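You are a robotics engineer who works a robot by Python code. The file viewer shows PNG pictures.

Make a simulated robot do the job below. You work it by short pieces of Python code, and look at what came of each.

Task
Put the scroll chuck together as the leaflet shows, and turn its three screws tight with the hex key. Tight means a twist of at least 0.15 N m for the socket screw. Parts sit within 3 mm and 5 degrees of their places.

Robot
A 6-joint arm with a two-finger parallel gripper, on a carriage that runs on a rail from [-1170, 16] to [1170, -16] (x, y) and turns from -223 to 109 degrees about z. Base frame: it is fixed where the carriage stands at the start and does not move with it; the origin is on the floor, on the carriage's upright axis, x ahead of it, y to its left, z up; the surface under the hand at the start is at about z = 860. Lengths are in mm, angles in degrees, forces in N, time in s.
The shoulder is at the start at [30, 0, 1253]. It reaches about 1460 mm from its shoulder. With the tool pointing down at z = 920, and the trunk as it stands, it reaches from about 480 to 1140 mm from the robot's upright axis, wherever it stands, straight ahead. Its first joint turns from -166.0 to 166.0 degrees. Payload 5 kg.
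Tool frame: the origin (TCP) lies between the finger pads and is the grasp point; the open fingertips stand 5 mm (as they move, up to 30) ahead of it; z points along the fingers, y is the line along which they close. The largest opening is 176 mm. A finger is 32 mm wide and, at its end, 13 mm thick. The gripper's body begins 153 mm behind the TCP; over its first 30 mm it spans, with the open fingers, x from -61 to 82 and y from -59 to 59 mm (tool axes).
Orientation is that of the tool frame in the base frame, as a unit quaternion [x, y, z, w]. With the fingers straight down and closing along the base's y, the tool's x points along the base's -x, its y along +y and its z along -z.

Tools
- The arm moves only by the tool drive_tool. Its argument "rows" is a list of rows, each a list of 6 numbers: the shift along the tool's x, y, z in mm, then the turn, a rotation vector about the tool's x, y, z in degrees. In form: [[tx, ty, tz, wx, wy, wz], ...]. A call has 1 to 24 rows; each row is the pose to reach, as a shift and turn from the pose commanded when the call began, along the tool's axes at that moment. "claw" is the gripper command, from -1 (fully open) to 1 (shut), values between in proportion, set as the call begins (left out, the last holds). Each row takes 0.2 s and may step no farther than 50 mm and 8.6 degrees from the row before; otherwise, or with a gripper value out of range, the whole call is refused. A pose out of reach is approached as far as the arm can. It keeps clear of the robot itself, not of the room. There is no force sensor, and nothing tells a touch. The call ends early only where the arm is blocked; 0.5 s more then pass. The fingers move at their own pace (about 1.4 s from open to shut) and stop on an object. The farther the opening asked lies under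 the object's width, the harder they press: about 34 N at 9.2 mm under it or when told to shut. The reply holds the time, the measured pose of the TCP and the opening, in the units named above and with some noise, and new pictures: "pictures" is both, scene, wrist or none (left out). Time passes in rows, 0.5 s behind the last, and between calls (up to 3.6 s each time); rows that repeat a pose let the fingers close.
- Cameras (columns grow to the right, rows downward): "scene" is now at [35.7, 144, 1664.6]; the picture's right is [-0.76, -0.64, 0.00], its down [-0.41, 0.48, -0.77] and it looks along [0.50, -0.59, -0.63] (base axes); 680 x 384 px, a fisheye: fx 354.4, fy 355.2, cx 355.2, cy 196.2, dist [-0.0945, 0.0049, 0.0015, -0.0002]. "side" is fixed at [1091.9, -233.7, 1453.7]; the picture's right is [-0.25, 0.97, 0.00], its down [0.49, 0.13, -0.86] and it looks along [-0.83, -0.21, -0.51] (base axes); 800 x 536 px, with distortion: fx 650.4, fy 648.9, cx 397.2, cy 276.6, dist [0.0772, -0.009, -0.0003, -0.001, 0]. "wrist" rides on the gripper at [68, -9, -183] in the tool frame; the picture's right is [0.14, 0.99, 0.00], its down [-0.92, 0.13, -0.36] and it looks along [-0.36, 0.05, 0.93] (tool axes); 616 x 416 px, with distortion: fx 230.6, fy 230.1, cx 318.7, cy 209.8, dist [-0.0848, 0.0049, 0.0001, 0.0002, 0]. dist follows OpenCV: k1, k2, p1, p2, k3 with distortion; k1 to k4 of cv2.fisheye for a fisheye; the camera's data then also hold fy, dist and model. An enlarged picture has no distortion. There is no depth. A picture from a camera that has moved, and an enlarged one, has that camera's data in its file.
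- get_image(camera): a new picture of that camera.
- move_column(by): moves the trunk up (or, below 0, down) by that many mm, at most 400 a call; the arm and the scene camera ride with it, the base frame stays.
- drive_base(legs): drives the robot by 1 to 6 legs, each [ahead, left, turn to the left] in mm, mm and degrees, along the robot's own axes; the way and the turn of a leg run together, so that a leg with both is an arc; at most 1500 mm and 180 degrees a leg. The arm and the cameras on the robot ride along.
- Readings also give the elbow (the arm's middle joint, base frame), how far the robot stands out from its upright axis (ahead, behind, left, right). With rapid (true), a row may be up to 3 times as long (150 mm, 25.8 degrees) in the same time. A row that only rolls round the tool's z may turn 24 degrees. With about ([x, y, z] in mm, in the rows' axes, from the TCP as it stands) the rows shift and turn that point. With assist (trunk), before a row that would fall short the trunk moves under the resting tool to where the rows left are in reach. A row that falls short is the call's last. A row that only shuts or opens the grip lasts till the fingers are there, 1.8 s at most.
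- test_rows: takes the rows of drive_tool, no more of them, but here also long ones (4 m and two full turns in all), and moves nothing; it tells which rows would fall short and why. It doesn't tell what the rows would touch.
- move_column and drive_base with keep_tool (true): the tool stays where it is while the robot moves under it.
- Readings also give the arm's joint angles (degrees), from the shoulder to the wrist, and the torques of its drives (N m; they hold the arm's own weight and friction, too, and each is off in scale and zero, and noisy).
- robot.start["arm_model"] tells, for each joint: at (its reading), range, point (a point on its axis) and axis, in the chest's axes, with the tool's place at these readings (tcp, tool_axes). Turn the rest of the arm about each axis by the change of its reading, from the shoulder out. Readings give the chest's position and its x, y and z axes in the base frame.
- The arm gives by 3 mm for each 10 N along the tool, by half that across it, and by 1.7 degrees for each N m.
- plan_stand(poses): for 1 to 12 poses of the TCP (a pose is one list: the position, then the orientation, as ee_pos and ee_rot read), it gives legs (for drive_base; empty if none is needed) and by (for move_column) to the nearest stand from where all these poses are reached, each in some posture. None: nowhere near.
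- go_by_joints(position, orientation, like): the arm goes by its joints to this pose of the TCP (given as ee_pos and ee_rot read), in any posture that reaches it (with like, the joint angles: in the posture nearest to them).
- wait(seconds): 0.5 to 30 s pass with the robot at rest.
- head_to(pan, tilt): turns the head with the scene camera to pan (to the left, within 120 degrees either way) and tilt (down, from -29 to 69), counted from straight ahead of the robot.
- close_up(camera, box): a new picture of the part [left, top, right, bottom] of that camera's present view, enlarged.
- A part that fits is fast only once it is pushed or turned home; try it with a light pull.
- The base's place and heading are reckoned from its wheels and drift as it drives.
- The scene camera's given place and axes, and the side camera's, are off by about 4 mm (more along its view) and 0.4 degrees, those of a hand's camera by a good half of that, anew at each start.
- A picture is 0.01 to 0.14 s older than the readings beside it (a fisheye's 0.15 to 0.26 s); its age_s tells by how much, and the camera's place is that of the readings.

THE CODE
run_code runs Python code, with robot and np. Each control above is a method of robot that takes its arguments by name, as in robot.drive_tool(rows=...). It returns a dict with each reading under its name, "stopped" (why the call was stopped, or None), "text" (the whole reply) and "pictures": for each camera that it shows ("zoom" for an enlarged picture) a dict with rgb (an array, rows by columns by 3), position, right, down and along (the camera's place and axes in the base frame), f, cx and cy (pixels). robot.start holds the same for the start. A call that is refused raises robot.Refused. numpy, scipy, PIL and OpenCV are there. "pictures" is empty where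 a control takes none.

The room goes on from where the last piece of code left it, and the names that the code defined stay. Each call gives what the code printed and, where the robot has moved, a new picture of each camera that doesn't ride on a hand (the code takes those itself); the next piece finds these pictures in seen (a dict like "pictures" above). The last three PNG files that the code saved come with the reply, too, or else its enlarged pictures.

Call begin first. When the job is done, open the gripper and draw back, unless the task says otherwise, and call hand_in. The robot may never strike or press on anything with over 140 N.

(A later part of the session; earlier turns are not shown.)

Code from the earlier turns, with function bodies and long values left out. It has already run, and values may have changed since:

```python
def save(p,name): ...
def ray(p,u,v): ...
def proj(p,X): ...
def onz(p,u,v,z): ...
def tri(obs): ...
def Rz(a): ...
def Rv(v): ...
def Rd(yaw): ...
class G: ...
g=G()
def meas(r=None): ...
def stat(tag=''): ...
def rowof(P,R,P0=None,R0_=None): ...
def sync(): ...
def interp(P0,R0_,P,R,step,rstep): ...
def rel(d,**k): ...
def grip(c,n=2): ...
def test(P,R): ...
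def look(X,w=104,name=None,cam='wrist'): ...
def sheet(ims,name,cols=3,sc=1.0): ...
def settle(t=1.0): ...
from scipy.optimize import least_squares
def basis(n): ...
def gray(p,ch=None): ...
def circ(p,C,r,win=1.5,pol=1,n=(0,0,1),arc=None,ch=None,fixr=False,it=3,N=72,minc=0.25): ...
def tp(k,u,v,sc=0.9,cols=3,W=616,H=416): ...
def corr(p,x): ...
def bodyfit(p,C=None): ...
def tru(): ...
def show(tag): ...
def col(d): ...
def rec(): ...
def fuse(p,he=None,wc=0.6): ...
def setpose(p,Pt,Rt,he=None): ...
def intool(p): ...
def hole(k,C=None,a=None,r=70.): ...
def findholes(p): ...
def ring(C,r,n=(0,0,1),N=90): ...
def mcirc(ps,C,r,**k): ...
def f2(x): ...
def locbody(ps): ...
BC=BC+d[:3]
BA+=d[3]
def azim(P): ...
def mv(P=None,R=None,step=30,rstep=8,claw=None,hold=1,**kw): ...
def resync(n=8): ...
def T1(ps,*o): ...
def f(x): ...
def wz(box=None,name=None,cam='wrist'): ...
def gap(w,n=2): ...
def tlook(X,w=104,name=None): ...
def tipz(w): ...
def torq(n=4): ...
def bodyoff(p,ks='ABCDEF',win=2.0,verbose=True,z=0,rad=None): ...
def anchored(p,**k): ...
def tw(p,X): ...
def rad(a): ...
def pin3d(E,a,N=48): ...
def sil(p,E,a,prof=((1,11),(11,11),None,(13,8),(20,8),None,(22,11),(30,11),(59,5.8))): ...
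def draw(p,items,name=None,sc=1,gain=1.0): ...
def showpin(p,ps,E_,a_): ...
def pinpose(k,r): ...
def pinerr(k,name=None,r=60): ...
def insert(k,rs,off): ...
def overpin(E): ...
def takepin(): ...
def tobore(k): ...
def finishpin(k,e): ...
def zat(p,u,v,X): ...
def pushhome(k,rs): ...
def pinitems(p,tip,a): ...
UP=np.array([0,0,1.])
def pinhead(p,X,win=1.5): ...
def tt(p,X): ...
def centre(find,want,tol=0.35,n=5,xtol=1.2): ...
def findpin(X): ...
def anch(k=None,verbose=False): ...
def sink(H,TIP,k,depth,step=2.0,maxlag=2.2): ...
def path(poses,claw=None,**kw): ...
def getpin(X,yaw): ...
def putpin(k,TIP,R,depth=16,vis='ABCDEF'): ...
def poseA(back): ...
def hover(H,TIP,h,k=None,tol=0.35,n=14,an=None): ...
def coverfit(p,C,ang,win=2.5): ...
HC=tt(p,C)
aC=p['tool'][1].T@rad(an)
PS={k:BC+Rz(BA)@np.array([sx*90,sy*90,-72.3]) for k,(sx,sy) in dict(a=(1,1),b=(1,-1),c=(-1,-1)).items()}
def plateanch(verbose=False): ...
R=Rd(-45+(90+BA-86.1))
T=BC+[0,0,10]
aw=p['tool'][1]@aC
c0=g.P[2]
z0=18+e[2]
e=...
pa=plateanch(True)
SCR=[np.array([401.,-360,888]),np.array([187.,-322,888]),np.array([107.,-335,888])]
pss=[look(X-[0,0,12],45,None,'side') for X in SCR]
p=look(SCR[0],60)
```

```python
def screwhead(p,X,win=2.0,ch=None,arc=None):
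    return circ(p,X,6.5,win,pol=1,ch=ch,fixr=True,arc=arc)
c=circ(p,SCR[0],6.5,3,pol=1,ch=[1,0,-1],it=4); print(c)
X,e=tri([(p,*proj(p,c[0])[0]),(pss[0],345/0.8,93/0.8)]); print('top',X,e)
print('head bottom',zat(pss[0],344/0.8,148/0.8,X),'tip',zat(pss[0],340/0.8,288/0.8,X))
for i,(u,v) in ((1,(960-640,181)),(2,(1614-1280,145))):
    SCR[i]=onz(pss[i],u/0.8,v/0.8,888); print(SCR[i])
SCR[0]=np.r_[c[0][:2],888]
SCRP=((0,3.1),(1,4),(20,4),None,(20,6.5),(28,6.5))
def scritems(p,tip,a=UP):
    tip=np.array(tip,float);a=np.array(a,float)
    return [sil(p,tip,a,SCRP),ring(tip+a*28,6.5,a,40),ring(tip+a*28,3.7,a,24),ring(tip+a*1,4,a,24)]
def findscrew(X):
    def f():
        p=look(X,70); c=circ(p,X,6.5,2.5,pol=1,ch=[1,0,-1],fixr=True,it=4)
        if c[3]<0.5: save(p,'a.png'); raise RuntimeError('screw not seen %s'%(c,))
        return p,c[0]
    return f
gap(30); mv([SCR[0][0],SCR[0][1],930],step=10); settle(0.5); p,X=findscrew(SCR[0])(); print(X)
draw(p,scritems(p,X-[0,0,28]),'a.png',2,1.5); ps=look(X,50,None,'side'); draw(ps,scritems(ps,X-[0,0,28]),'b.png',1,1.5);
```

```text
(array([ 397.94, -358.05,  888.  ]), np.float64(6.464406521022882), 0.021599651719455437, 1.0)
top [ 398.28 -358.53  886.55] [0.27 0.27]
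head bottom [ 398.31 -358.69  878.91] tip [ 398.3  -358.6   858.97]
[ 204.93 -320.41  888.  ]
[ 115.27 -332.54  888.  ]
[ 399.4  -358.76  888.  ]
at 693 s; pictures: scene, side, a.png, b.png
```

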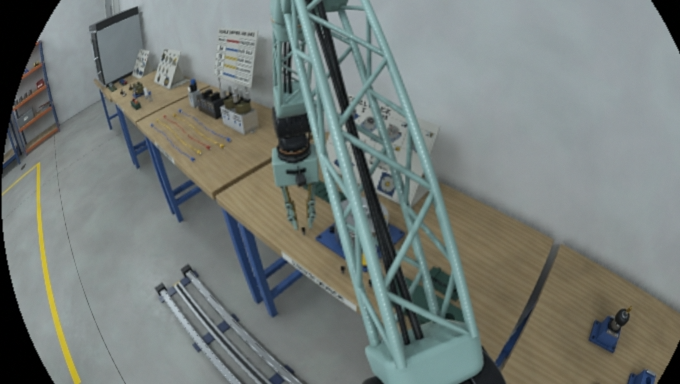

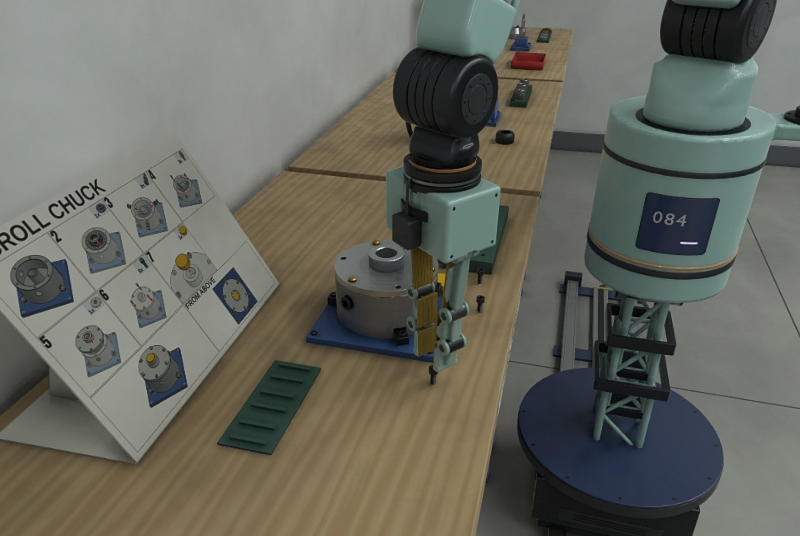

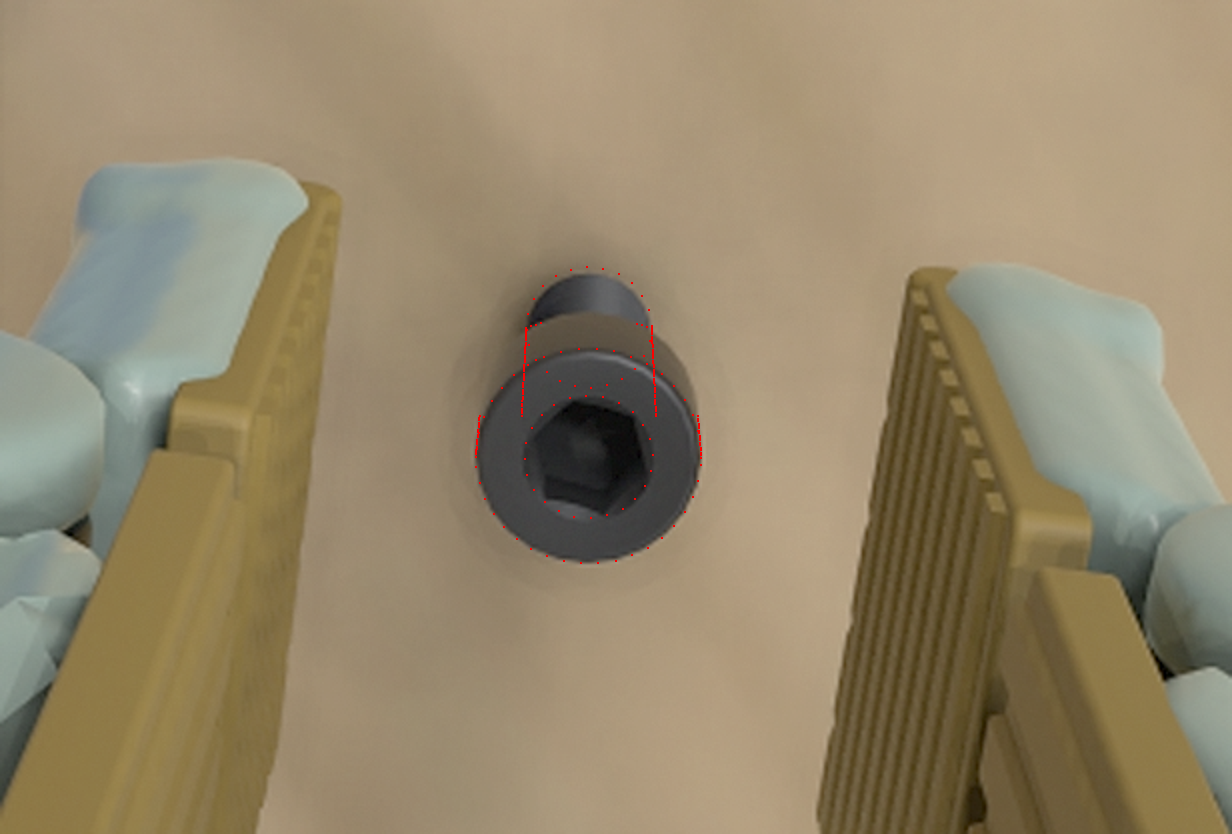

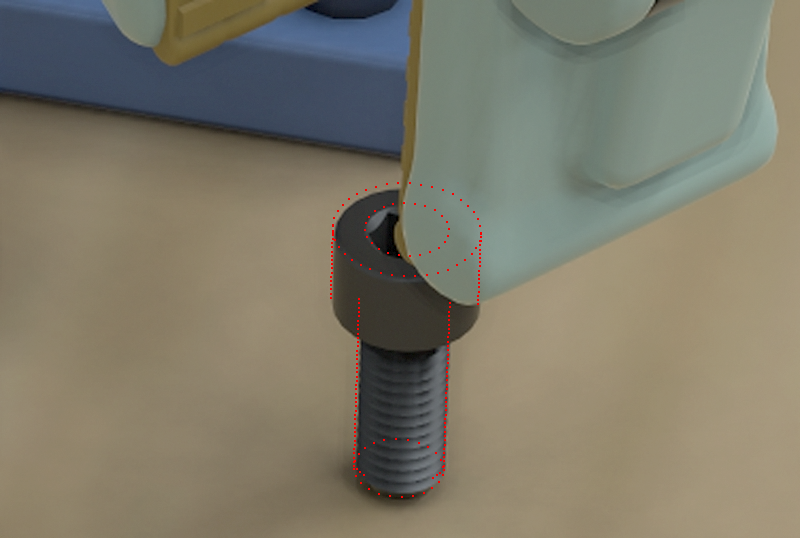

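```python
def getscrew(X):
    X=np.r_[X[:2],887.4]
    mv([X[0],X[1],906.3],step=6,hold=2); settle(0.5)
    for i in range(8):
        p,Y=findscrew(X)(); d=tt(p,Y); print('  in tool',d)
        if (abs(d[1])<0.35 and abs(d[0])<0.6) or i==7: break
        T=g.P+(g.R@np.r_[d[:2],0])*(0.8 if np.hypot(*d[:2])>1.2 else 0.45); path([(T+[1.5,1.5,2.5],g.R)]*2+[(T,g.R)]*2)
    gap(21); gap(16); grip(1); stat('closed'); rel([0,0,40],step=6); settle(0.5)
    p=tlook([0,0,25],70); pt=intool(p); c=circ(pt,d,6.5,1.2,pol=1,fixr=True,ch=[1,0,-1],arc=[(-50,50),(130,230)]); print(d,c); TIP=c[0]+[0,0,28]
    draw(pt,scritems(pt,TIP,-UP),'a.png',2,1.5); ps=look(tw(p,TIP),60,None,'side'); draw(ps,scritems(ps,tw(p,TIP),UP),'b.png',1,1.4); return TIP
TIP=getscrew(np.array([398.7,-358.5,887]))
```

```text
in tool [ 0.49  0.76 19.14]
  in tool [ 0.71  0.43 19.22]
  in tool [-0.36  0.31 18.51]
closed P [ 399.1 -358.3  905.3] err [ 0.5 -0.6 -1. ] rerr [-0.11  0.04  0.23] gap 12.5 q [29.7, 47.0, 0.0, 111.7, -0.2, 21.2, 9.9] stop None
[-0.36  0.31 18.51] (array([-0.44,  0.08, 18.51]), 6.5, 0.018205369950027084, 0.75)
at 702 s; pictures: scene, side, a.png, b.png
```

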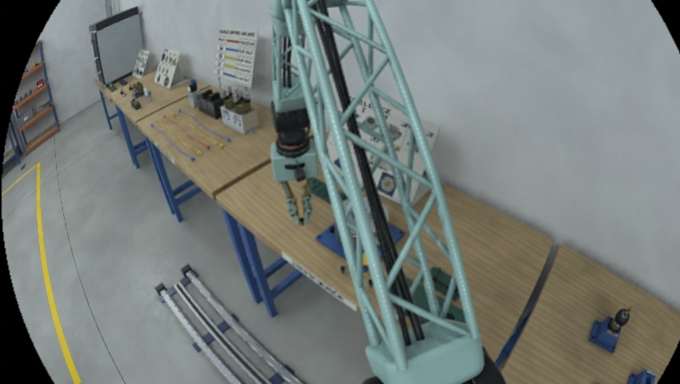

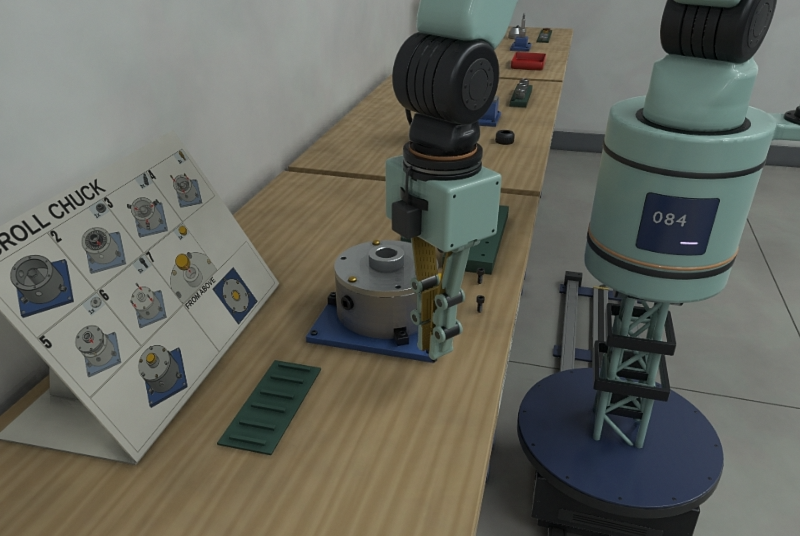

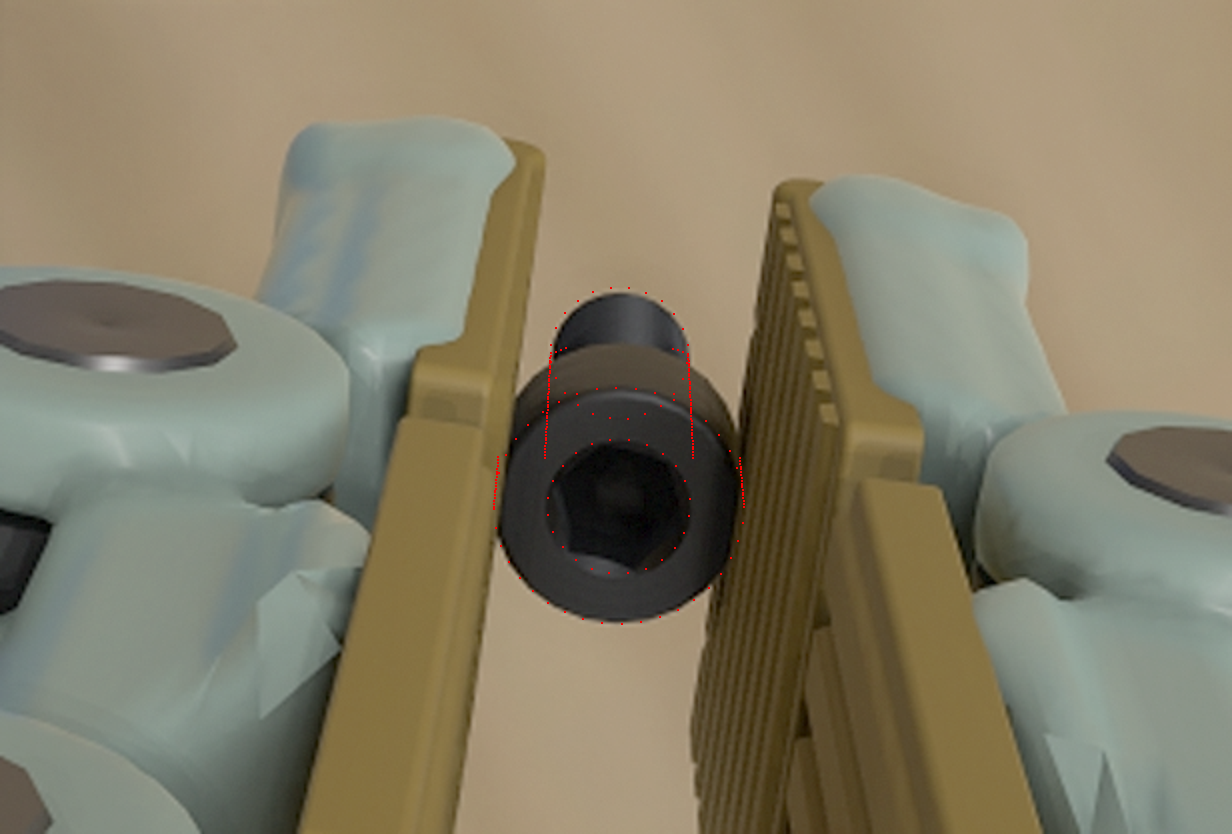

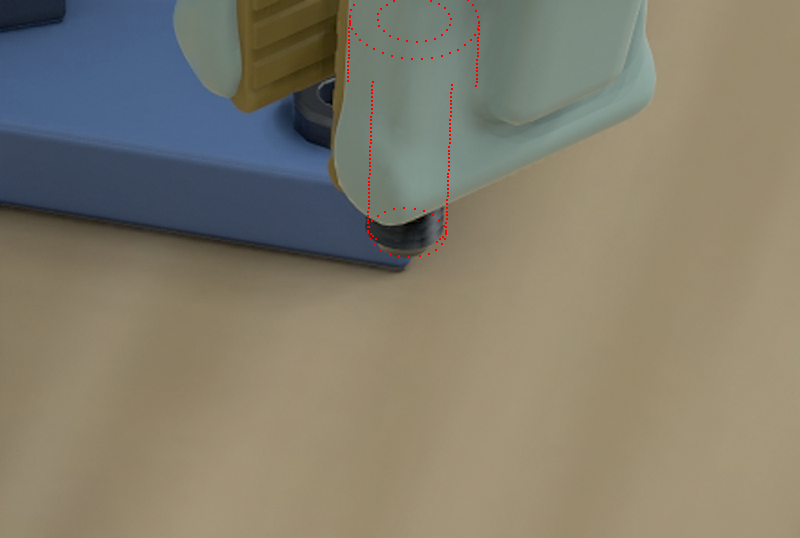

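```python
LM=[(PS[k],2.5,1,None,0.2) for k in 'abc']+[(hole(k)+[0,0,12.8],6,-1,[1,0.5,-2],0.3) for k in 'BDF']+[(BC+[0.3,0,29],16.4,1,None,0.4)]
def anch(k=None,verbose=False):
    p=look(BC+[0,0,-10],290); obs=[]
    for X,r0,pol,ch,sg in LM:
        c=circ(p,X,r0,1.8,pol=pol,ch=ch,N=36,it=4)
        if c[3]>0.6 and abs(c[1]-r0)<0.4: obs.append((X,proj(p,c[0])[0],sg))
    if len(obs)<2: save(p,'a.png'); raise RuntimeError('too few landmarks')
    def ff(x): return np.r_[np.concatenate([(proj(p,X+x)[0]-uv)*((X-p['position'])@p['along'])/p['f']/sg for X,uv,sg in obs]),x[2]/1.0]
    s=least_squares(ff,np.zeros(3),loss='soft_l1')
    if verbose: print('landmarks',len(obs),s.x,s.fun.std().round(2))
    return setpose(p,p['tool'][0]-s.x,p['tool'][1])
def toq7(q,P):
    "yaw at P that gives roll joint q"
    return azim(P)-q
def roll(deg,dz=0,about=np.zeros(3),rstep=20,hold=1,**kw):
    n=int(np.ceil(abs(deg)/rstep)); C=g.P+g.R@about; ps=[]
    for i in range(1,n+1):
        R=g.R@Rz(deg*i/n); ps.append((C+[0,0,dz*i/n]-R@about,R))
    return path(ps+[ps[-1]]*hold,tol=(8,30),**kw)
def placescrew(k,TIP,off):
    H=hole(k)+[0,0,10]+np.r_[off,0]
    mv([g.P[0],g.P[1],1045],step=15); mv([H[0],H[1],1045]); roll(-160-g.r['joint angles'][6]); settle(0.5); R=g.R
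    mv(H+[0,0,12]-R@TIP,step=10); mv(H+[0,0,3]-R@TIP,step=5,hold=2); settle(0.5); stat()
    p,e=hover(H,TIP,1.8,k,tol=0.35)
    ps=look(H,50,None,'side'); draw(ps,scritems(ps,tw(p,TIP),UP)+[ring(H,4.6,N=30)],'a.png',1,1.3)
    if np.hypot(*e[:2])>0.45: raise RuntimeError('not lined up')
    p,e=sink(H,TIP,k,19.0); return p,e
p,e=placescrew('E',TIP,[0.2,-0.15]); H=hole('E')+[0,0,10]
look(H,50,'b.png','side'); p=tlook([0,0,25],70); pt=intool(p); draw(pt,scritems(pt,TIP,-UP),'c.png',2,1.5);
```

```text
P [ 315.7 -430.7 1007.9] err [-0.1 -0.6  0.2] rerr [ 0.    0.   -0.28] gap 12.5 q [38.5, 37.8, 0.0, 114.5, -0.1, 27.7, -159.8] stop None
landmarks 4 [ 0.64  0.71 -0.17] 0.43
  hover err [-0.73 -0.76  1.47]
  hover err [0.86 0.33 0.74]
  hover err [ 0.53  0.05 -0.14]
  hover err [ 0.16 -0.19 -0.45]
  want -0.7 tip [-0.06 -0.13 -0.85] [1.74, -53.27, 2.89, -10.95, -0.04, -1.06, -0.27]
  want -2.7 tip [-0.15 -0.2  -2.13] [0.0, -53.84, 1.59, -11.27, 0.24, -0.89, -0.26]
  want -4.7 tip [ 0.03 -0.25 -4.75] [0.51, -53.91, 1.43, -11.14, -0.11, -0.98, -0.18]
  want -6.7 tip [ 0.7   0.44 -6.69] [-0.05, -54.12, 1.66, -10.86, 0.16, -0.81, -0.23]
  want -8.7 tip [ 0.62  0.49 -8.89] [0.66, -54.56, 2.1, -10.41, -0.04, -0.87, -0.26]
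  want -10.7 tip [  0.58   0.53 -10.86] [1.62, -54.34, 2.04, -10.64, -0.08, -0.98, -0.3]
  want -12.7 tip [  0.22   0.53 -12.44] [0.34, -53.98, 1.01, -11.02, -0.02, -0.83, -0.17]
  want -14.7 tip [ -0.69   0.34 -14.47] [0.97, -53.11, 0.97, -12.55, 0.2, -1.74, -0.2]
  want -16.7 tip [ -1.05   0.31 -15.99] [-0.25, -52.36, 1.76, -12.67, 0.45, -2.47, -0.11]
  want -18.7 tip [ -1.21   0.17 -16.43] [-1.7, -50.47, 1.69, -12.45, 0.21, -2.37, -0.01]
  lagging
at 720 s; pictures: scene, side, a.png, b.png, c.png
```

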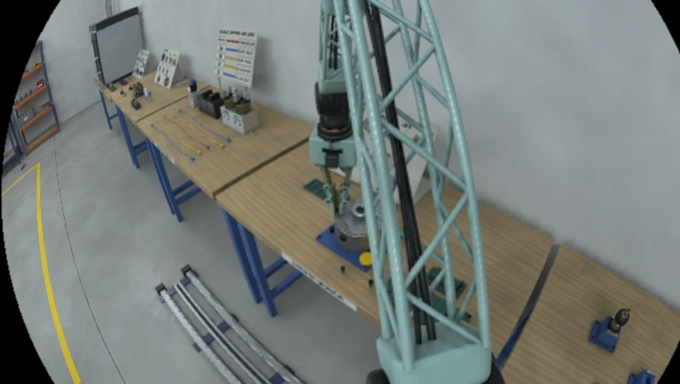

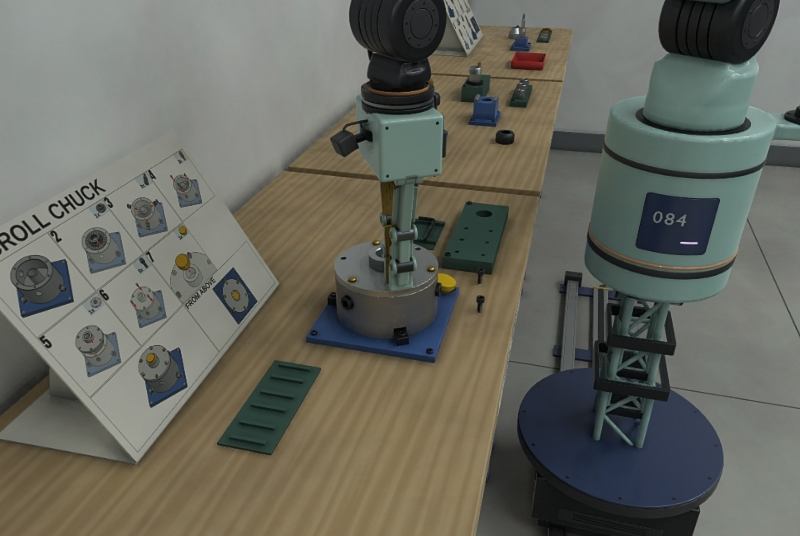

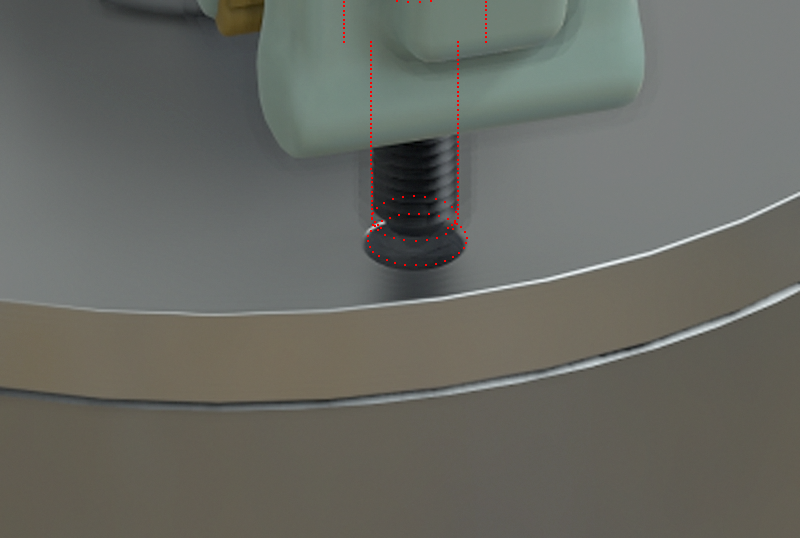

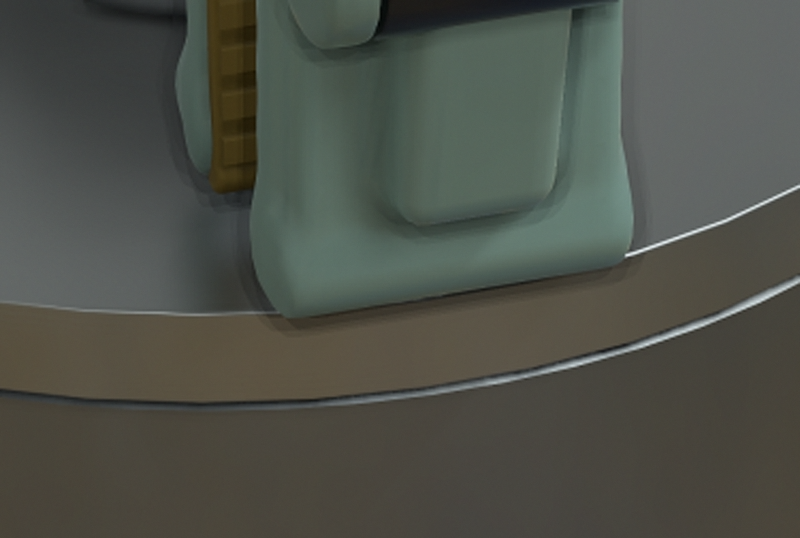

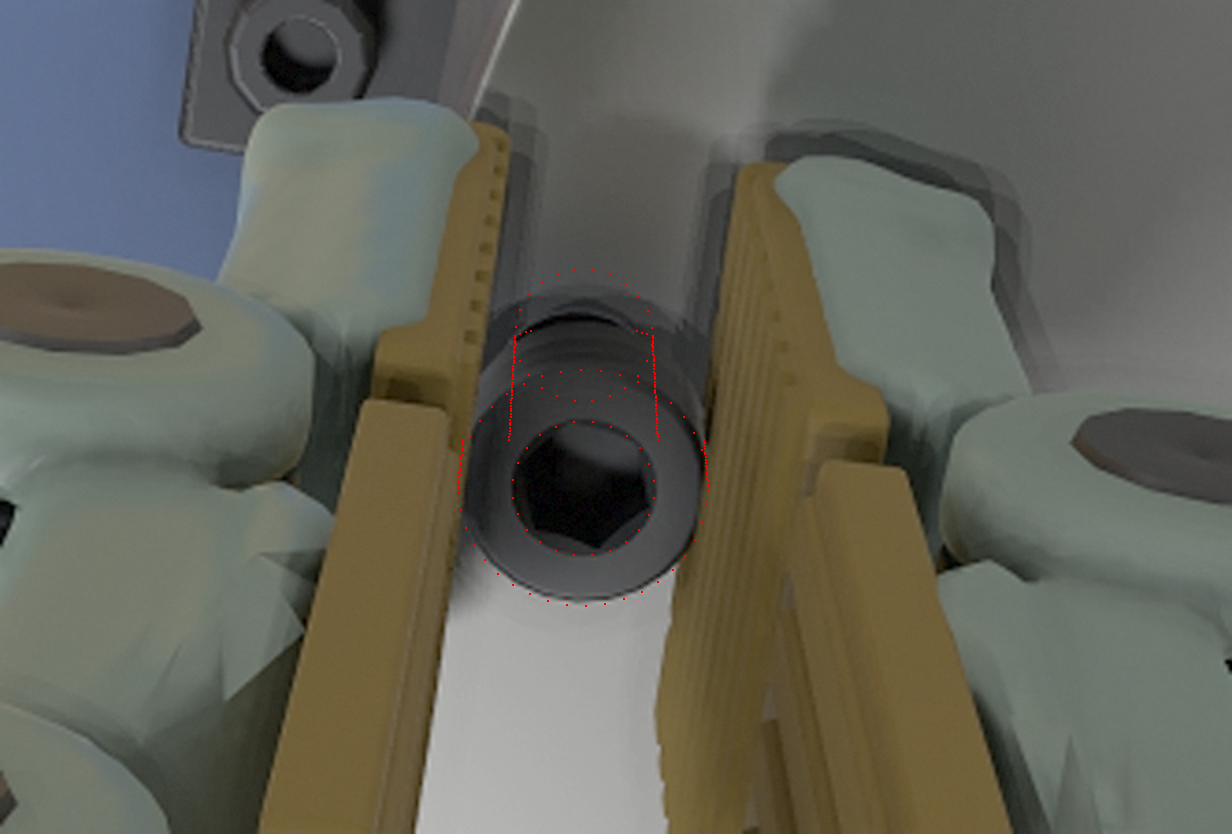

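```python
rel(-rad(azim(g.P))*0.6+[0,0,0.3],hold=2); print(torq(2)); g.r['joint angles']
AX=np.array([TIP[0],TIP[1],0])
for i in range(4):
    roll(80,dz=-0.28,about=AX,rstep=10); settle(0.5)
    try: p=anch(); e=tw(p,TIP)-H
    except RuntimeError as ex: e=ex
    print(g.r['joint angles'][6],e,g.r['finger_gap'],torq(2))
look(H,50,'b.png','side'); p=tlook([0,0,25],70); pt=intool(p); draw(pt,scritems(pt,TIP,-UP),'c.png',2,1.5);
```

```text
[ -1.45 -49.94   1.94 -10.28   0.68  -1.32  -0.25]
-79.5 [ -0.12   0.19 -16.8 ] 12.5 [ -1.8  -51.18   1.4  -10.05   0.66  -1.32  -0.36]
0.5 [  0.38  -0.36 -16.77] 12.5 [ -1.26 -50.81   2.36 -10.18   0.51  -1.33  -0.3 ]
79.8 [  0.63  -1.28 -17.59] 12.5 [ -0.28 -50.4    1.82  -9.89   0.18  -1.34  -0.24]
160.3 [ -0.76  -0.24 -17.99] 12.5 [ -1.52 -50.57   1.34 -10.04   0.58  -1.27  -0.18]
at 736 s; pictures: scene, side, b.png, c.png
```

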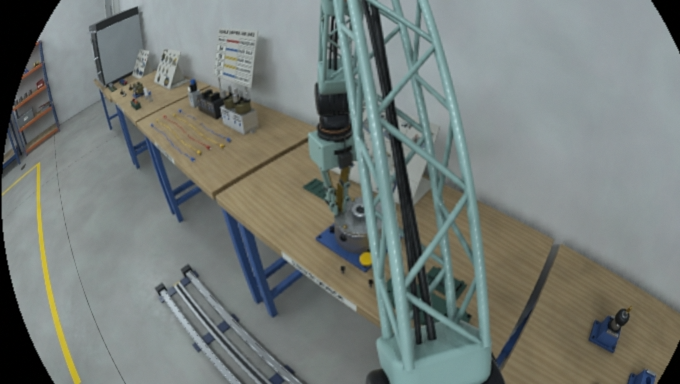

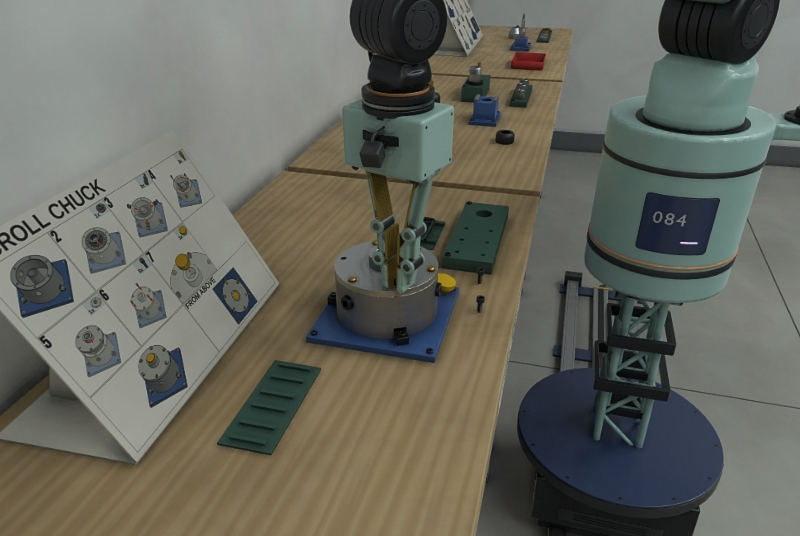

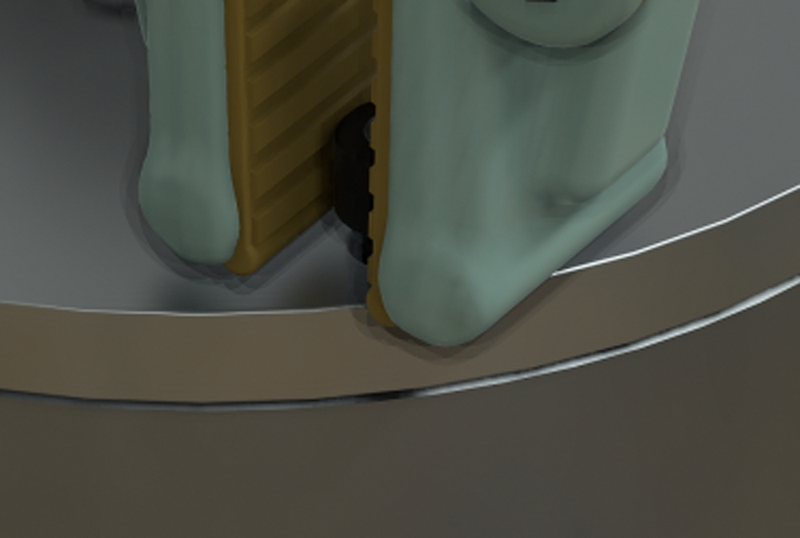

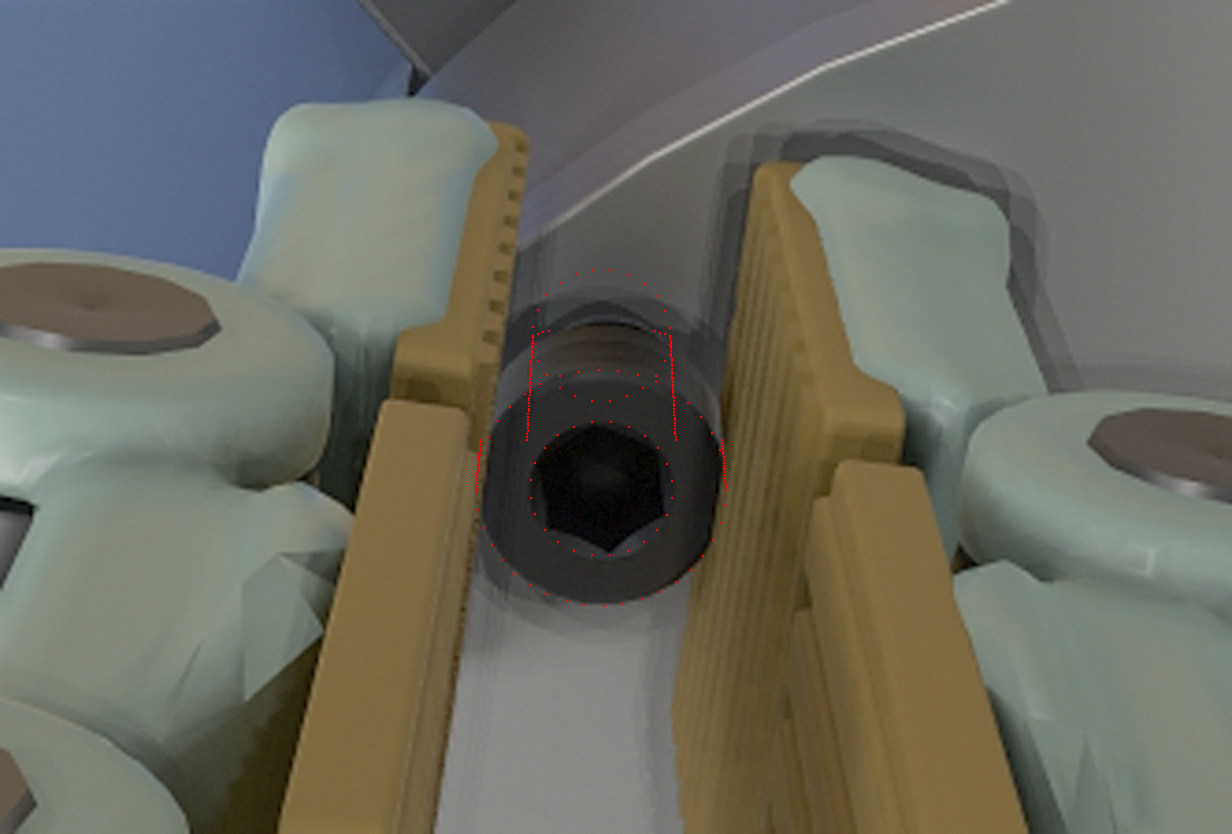

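```python
z1=tw(anch(),TIP)[2]; rel([0,0,4.0],step=2,hold=3); print('after pull',tw(anch(),TIP)[2]-z1,torq(2)); rel([0,0,-1.5],hold=2)
gap(19,3); rel([0,0,30],step=8); roll(-40); settle(0.5)
def headz(k,name=None):
    H=hole(k)+[0,0,10]; ps=look(H+[0,0,5],40,None,'side'); best=None
    for z in np.arange(8,14,0.7):
        c=circ(ps,H+[0,0,z],6.5,0.9,pol=1,fixr=True,arc=[(110,290)],N=72)
        if best is None or c[3]>best[3]: best=c
    X=zat(ps,*proj(ps,best[0])[0],H); gp=X[2]-H[2]-8
    print(k,'gap under head',round(gp,2),'side off',(X-H)[:2],best[2:])
    if name: draw(ps,[ring(X,6.5,N=40),ring(X-[0,0,8],6.5,N=40)],name,1,1.5)
    return gp
headz('E','a.png');
```

```text
after pull 0.2949940044845789 [ -1.51 -57.38   0.8  -12.16   0.72  -0.98  -0.24]
E gap under head 3.32 side off [-0.04  0.18] (0.05761699773973117, 1.0)
at 742 s; pictures: scene, side, a.png
```

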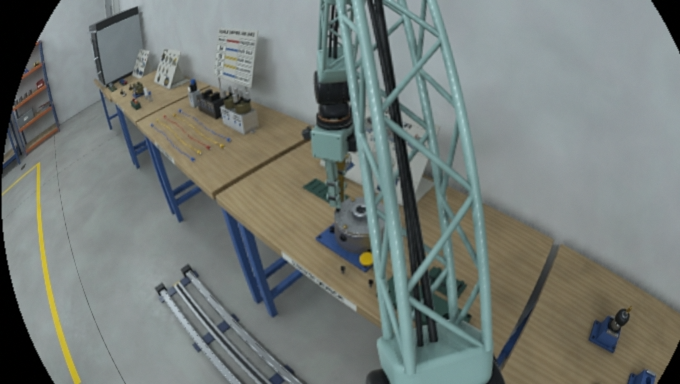

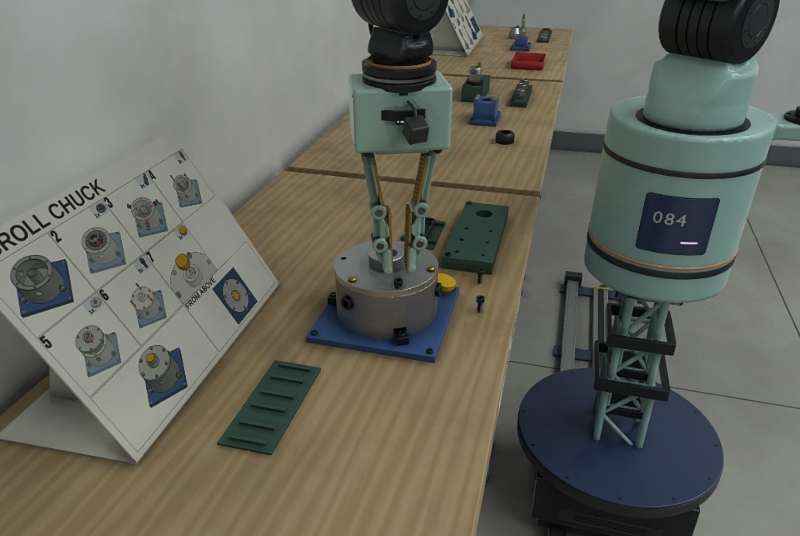

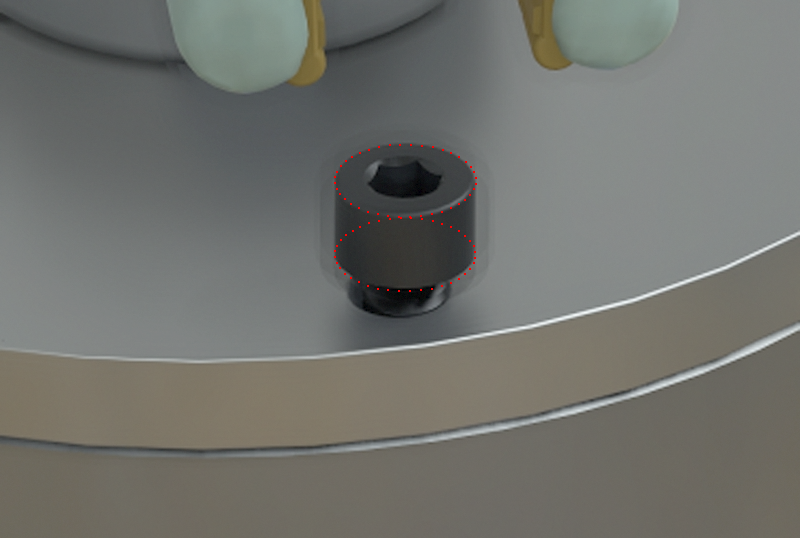

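```python
def findhead(X):
    p=look(X,70); a_=np.degrees(np.arctan2(*(X-p['position'])[[1,0]]))
    c=circ(p,X,6.5,2.0,pol=1,fixr=True,it=4,arc=[(a_-85,a_+85)])
    if c[3]<0.5: save(p,'a.png'); raise RuntimeError('head not seen %s'%(c,))
    return p,c[0]
def stroke(k,gp,deg=320,pitch=1.25):
    H=hole(k)+[0,0,10]; top=H+[0,0,8+gp]; zt=top[2]-7.0+26.8
    if abs(g.r['finger_gap']-21)>3: gap(21)
    if g.P[2]<zt+10: rel([0,0,zt+14-g.P[2]],step=6)
    roll(-160-g.r['joint angles'][6]); settle(0.5)
    mv([g.P[0],g.P[1],zt+1.2],step=5,hold=2)
    for i in range(8):
        p,Y=findhead(top); d=tt(p,Y); print('  in tool',d)
        if (abs(d[1])<0.4 and abs(d[0])<0.55) or i==7: break
        T=g.P+(g.R@np.r_[d[:2],0])*(0.8 if np.hypot(*d[:2])>1.2 else 0.45); path([(T+[1.5,1.5,2.5],g.R)]*2+[(T,g.R)]*2)
    gap(16.5); rel([0,0,-1.2]); grip(1); t0=torq(2); rel([0,0,-0.7])
    roll(deg,dz=-pitch*deg/360,about=np.array([d[0],0,0]),rstep=12,hold=2); settle(0.5); print('  torque',t0,torq(2),g.r['finger_gap'],g.r['joint angles'][6])
    rel([0,0,1.5]); gap(21,3); rel([0,0,30],step=8); settle(0.5)
    return headz(k,'a.png')
gp=stroke('E',3.5)
```

```text
in tool [-0.37  0.76 20.7 ]
  in tool [ 0.38  0.11 21.28]
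  torque [  0.42 -53.57   2.3  -11.34  -0.    -0.86  -0.24] [  1.44 -52.49   1.58 -10.74  -0.1   -1.38  -0.2 ] 11.2 159.7
E gap under head 2.24 side off [-0.05  0.18] (0.06477337006741646, 1.0)
at 765 s; pictures: scene, side, a.png
```

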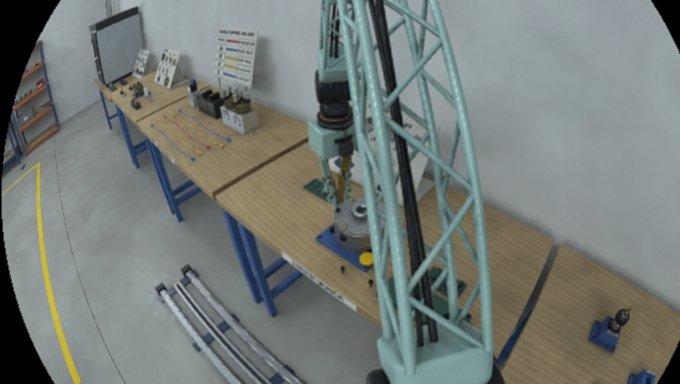

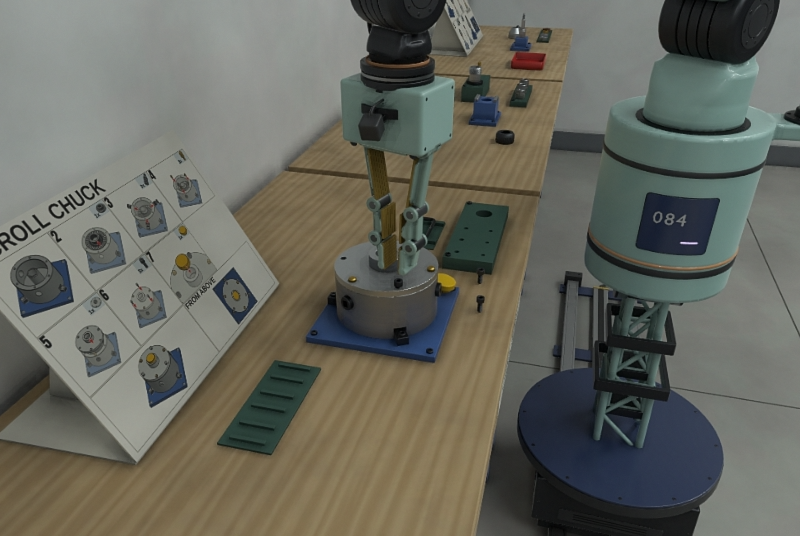

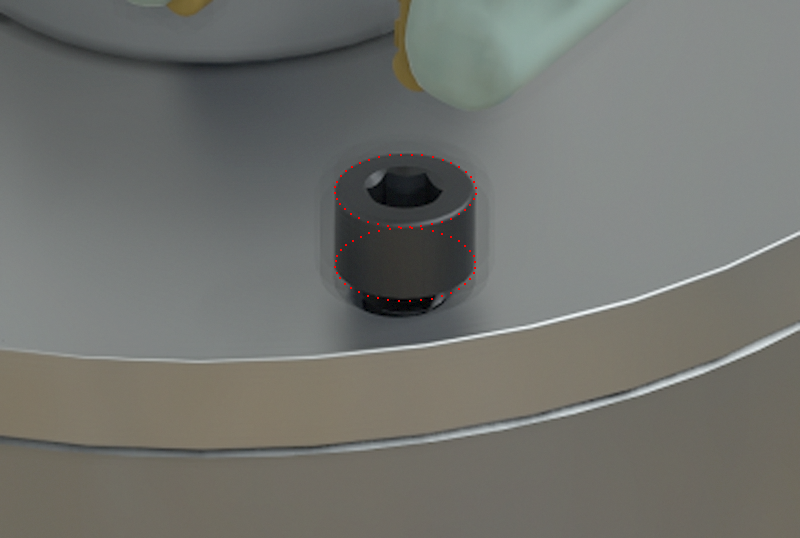

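```python
GP={}
GP['E']=stroke('E',2.4)
roll(-150); mv([g.P[0],g.P[1],1040],step=15); gap(30)
X=np.r_[SCR[1][:2],887.4]; mv([X[0],X[1],1040],Rd(0)); mv([X[0],X[1],935],step=12); settle(0.5)
p=look(X,70); c=circ(p,X,6.5,4,pol=1,ch=[1,0,-1],it=4); print(c); X=c[0]
draw(p,scritems(p,X-[0,0,28]),'b.png',2,1.5);
```

```text
in tool [-0.09  0.29 20.92]
  torque [ -0.36 -53.78   1.38 -10.48   0.22  -0.97  -0.2 ] [  0.64 -50.73   1.94  -9.16   0.32  -0.6   -0.22] 12.7 160.1
E gap under head 1.18 side off [-0.04  0.17] (0.04818544941230529, 1.0)
(array([ 204.18, -319.72,  887.4 ]), np.float64(6.520001021570884), 0.027845588996525006, 0.9166666666666666)
at 797 s; pictures: scene, side, a.png, b.png
```

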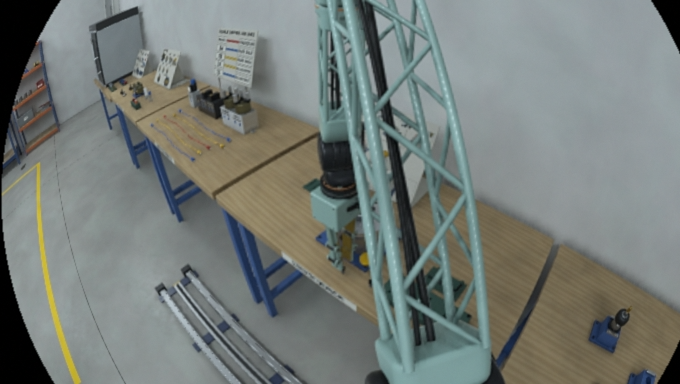

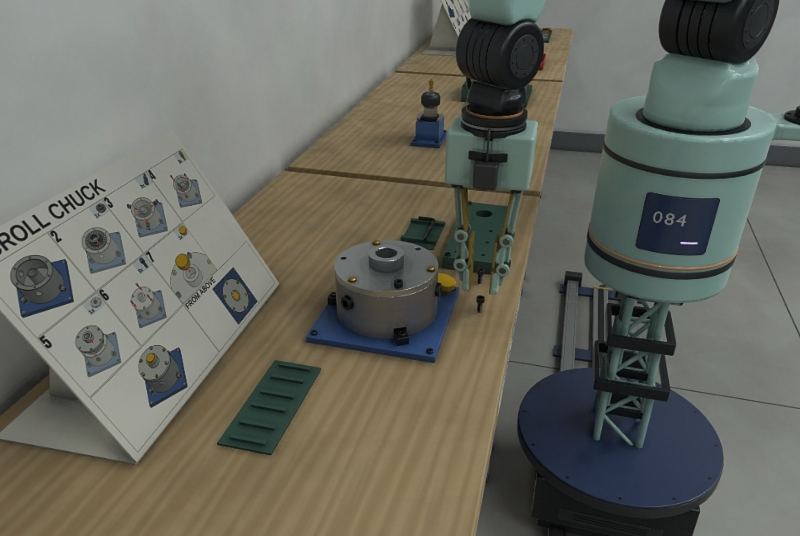

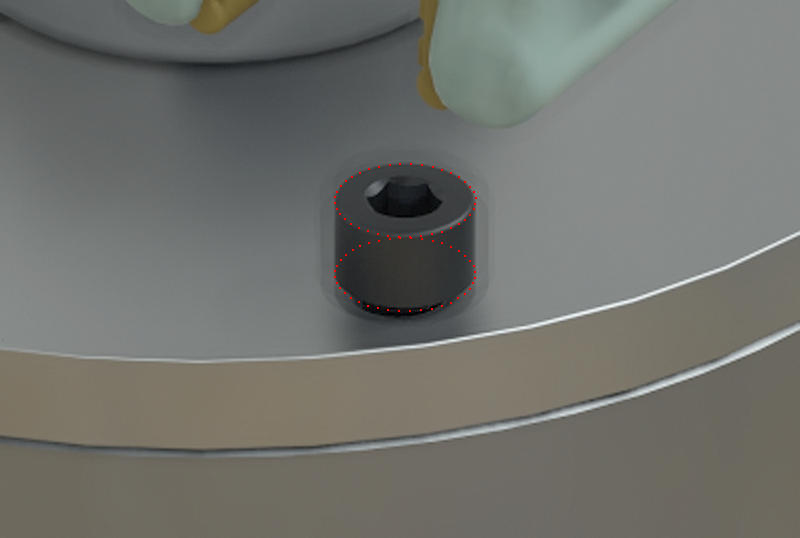

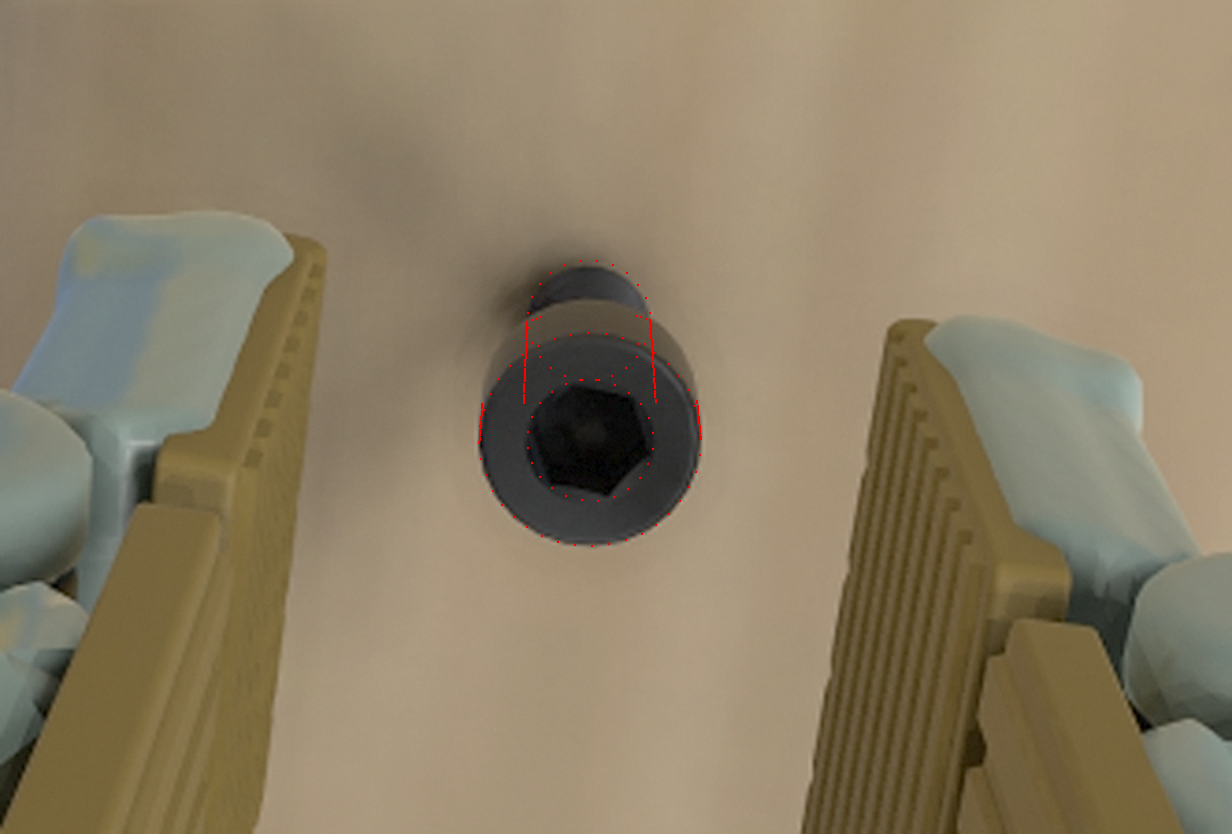

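```python
TIP=getscrew(X)
```

```text
in tool [ 1.57 -1.45 19.12]
  in tool [-0.84  0.35 19.04]
  in tool [-0.23 -0.24 19.01]
closed P [ 202.9 -320.9  906.2] err [-0.4 -0.2 -0.1] rerr [ 0.   -0.11  0.  ] gap 13.4 q [36.8, 41.6, 0.0, 135.3, 0.7, 3.0, -38.0] stop None
[-0.23 -0.24 19.01] (array([-0.21,  0.09, 19.01]), 6.5, 0.021850440315843933, 0.675)
at 806 s; pictures: scene, side, a.png, b.png
```

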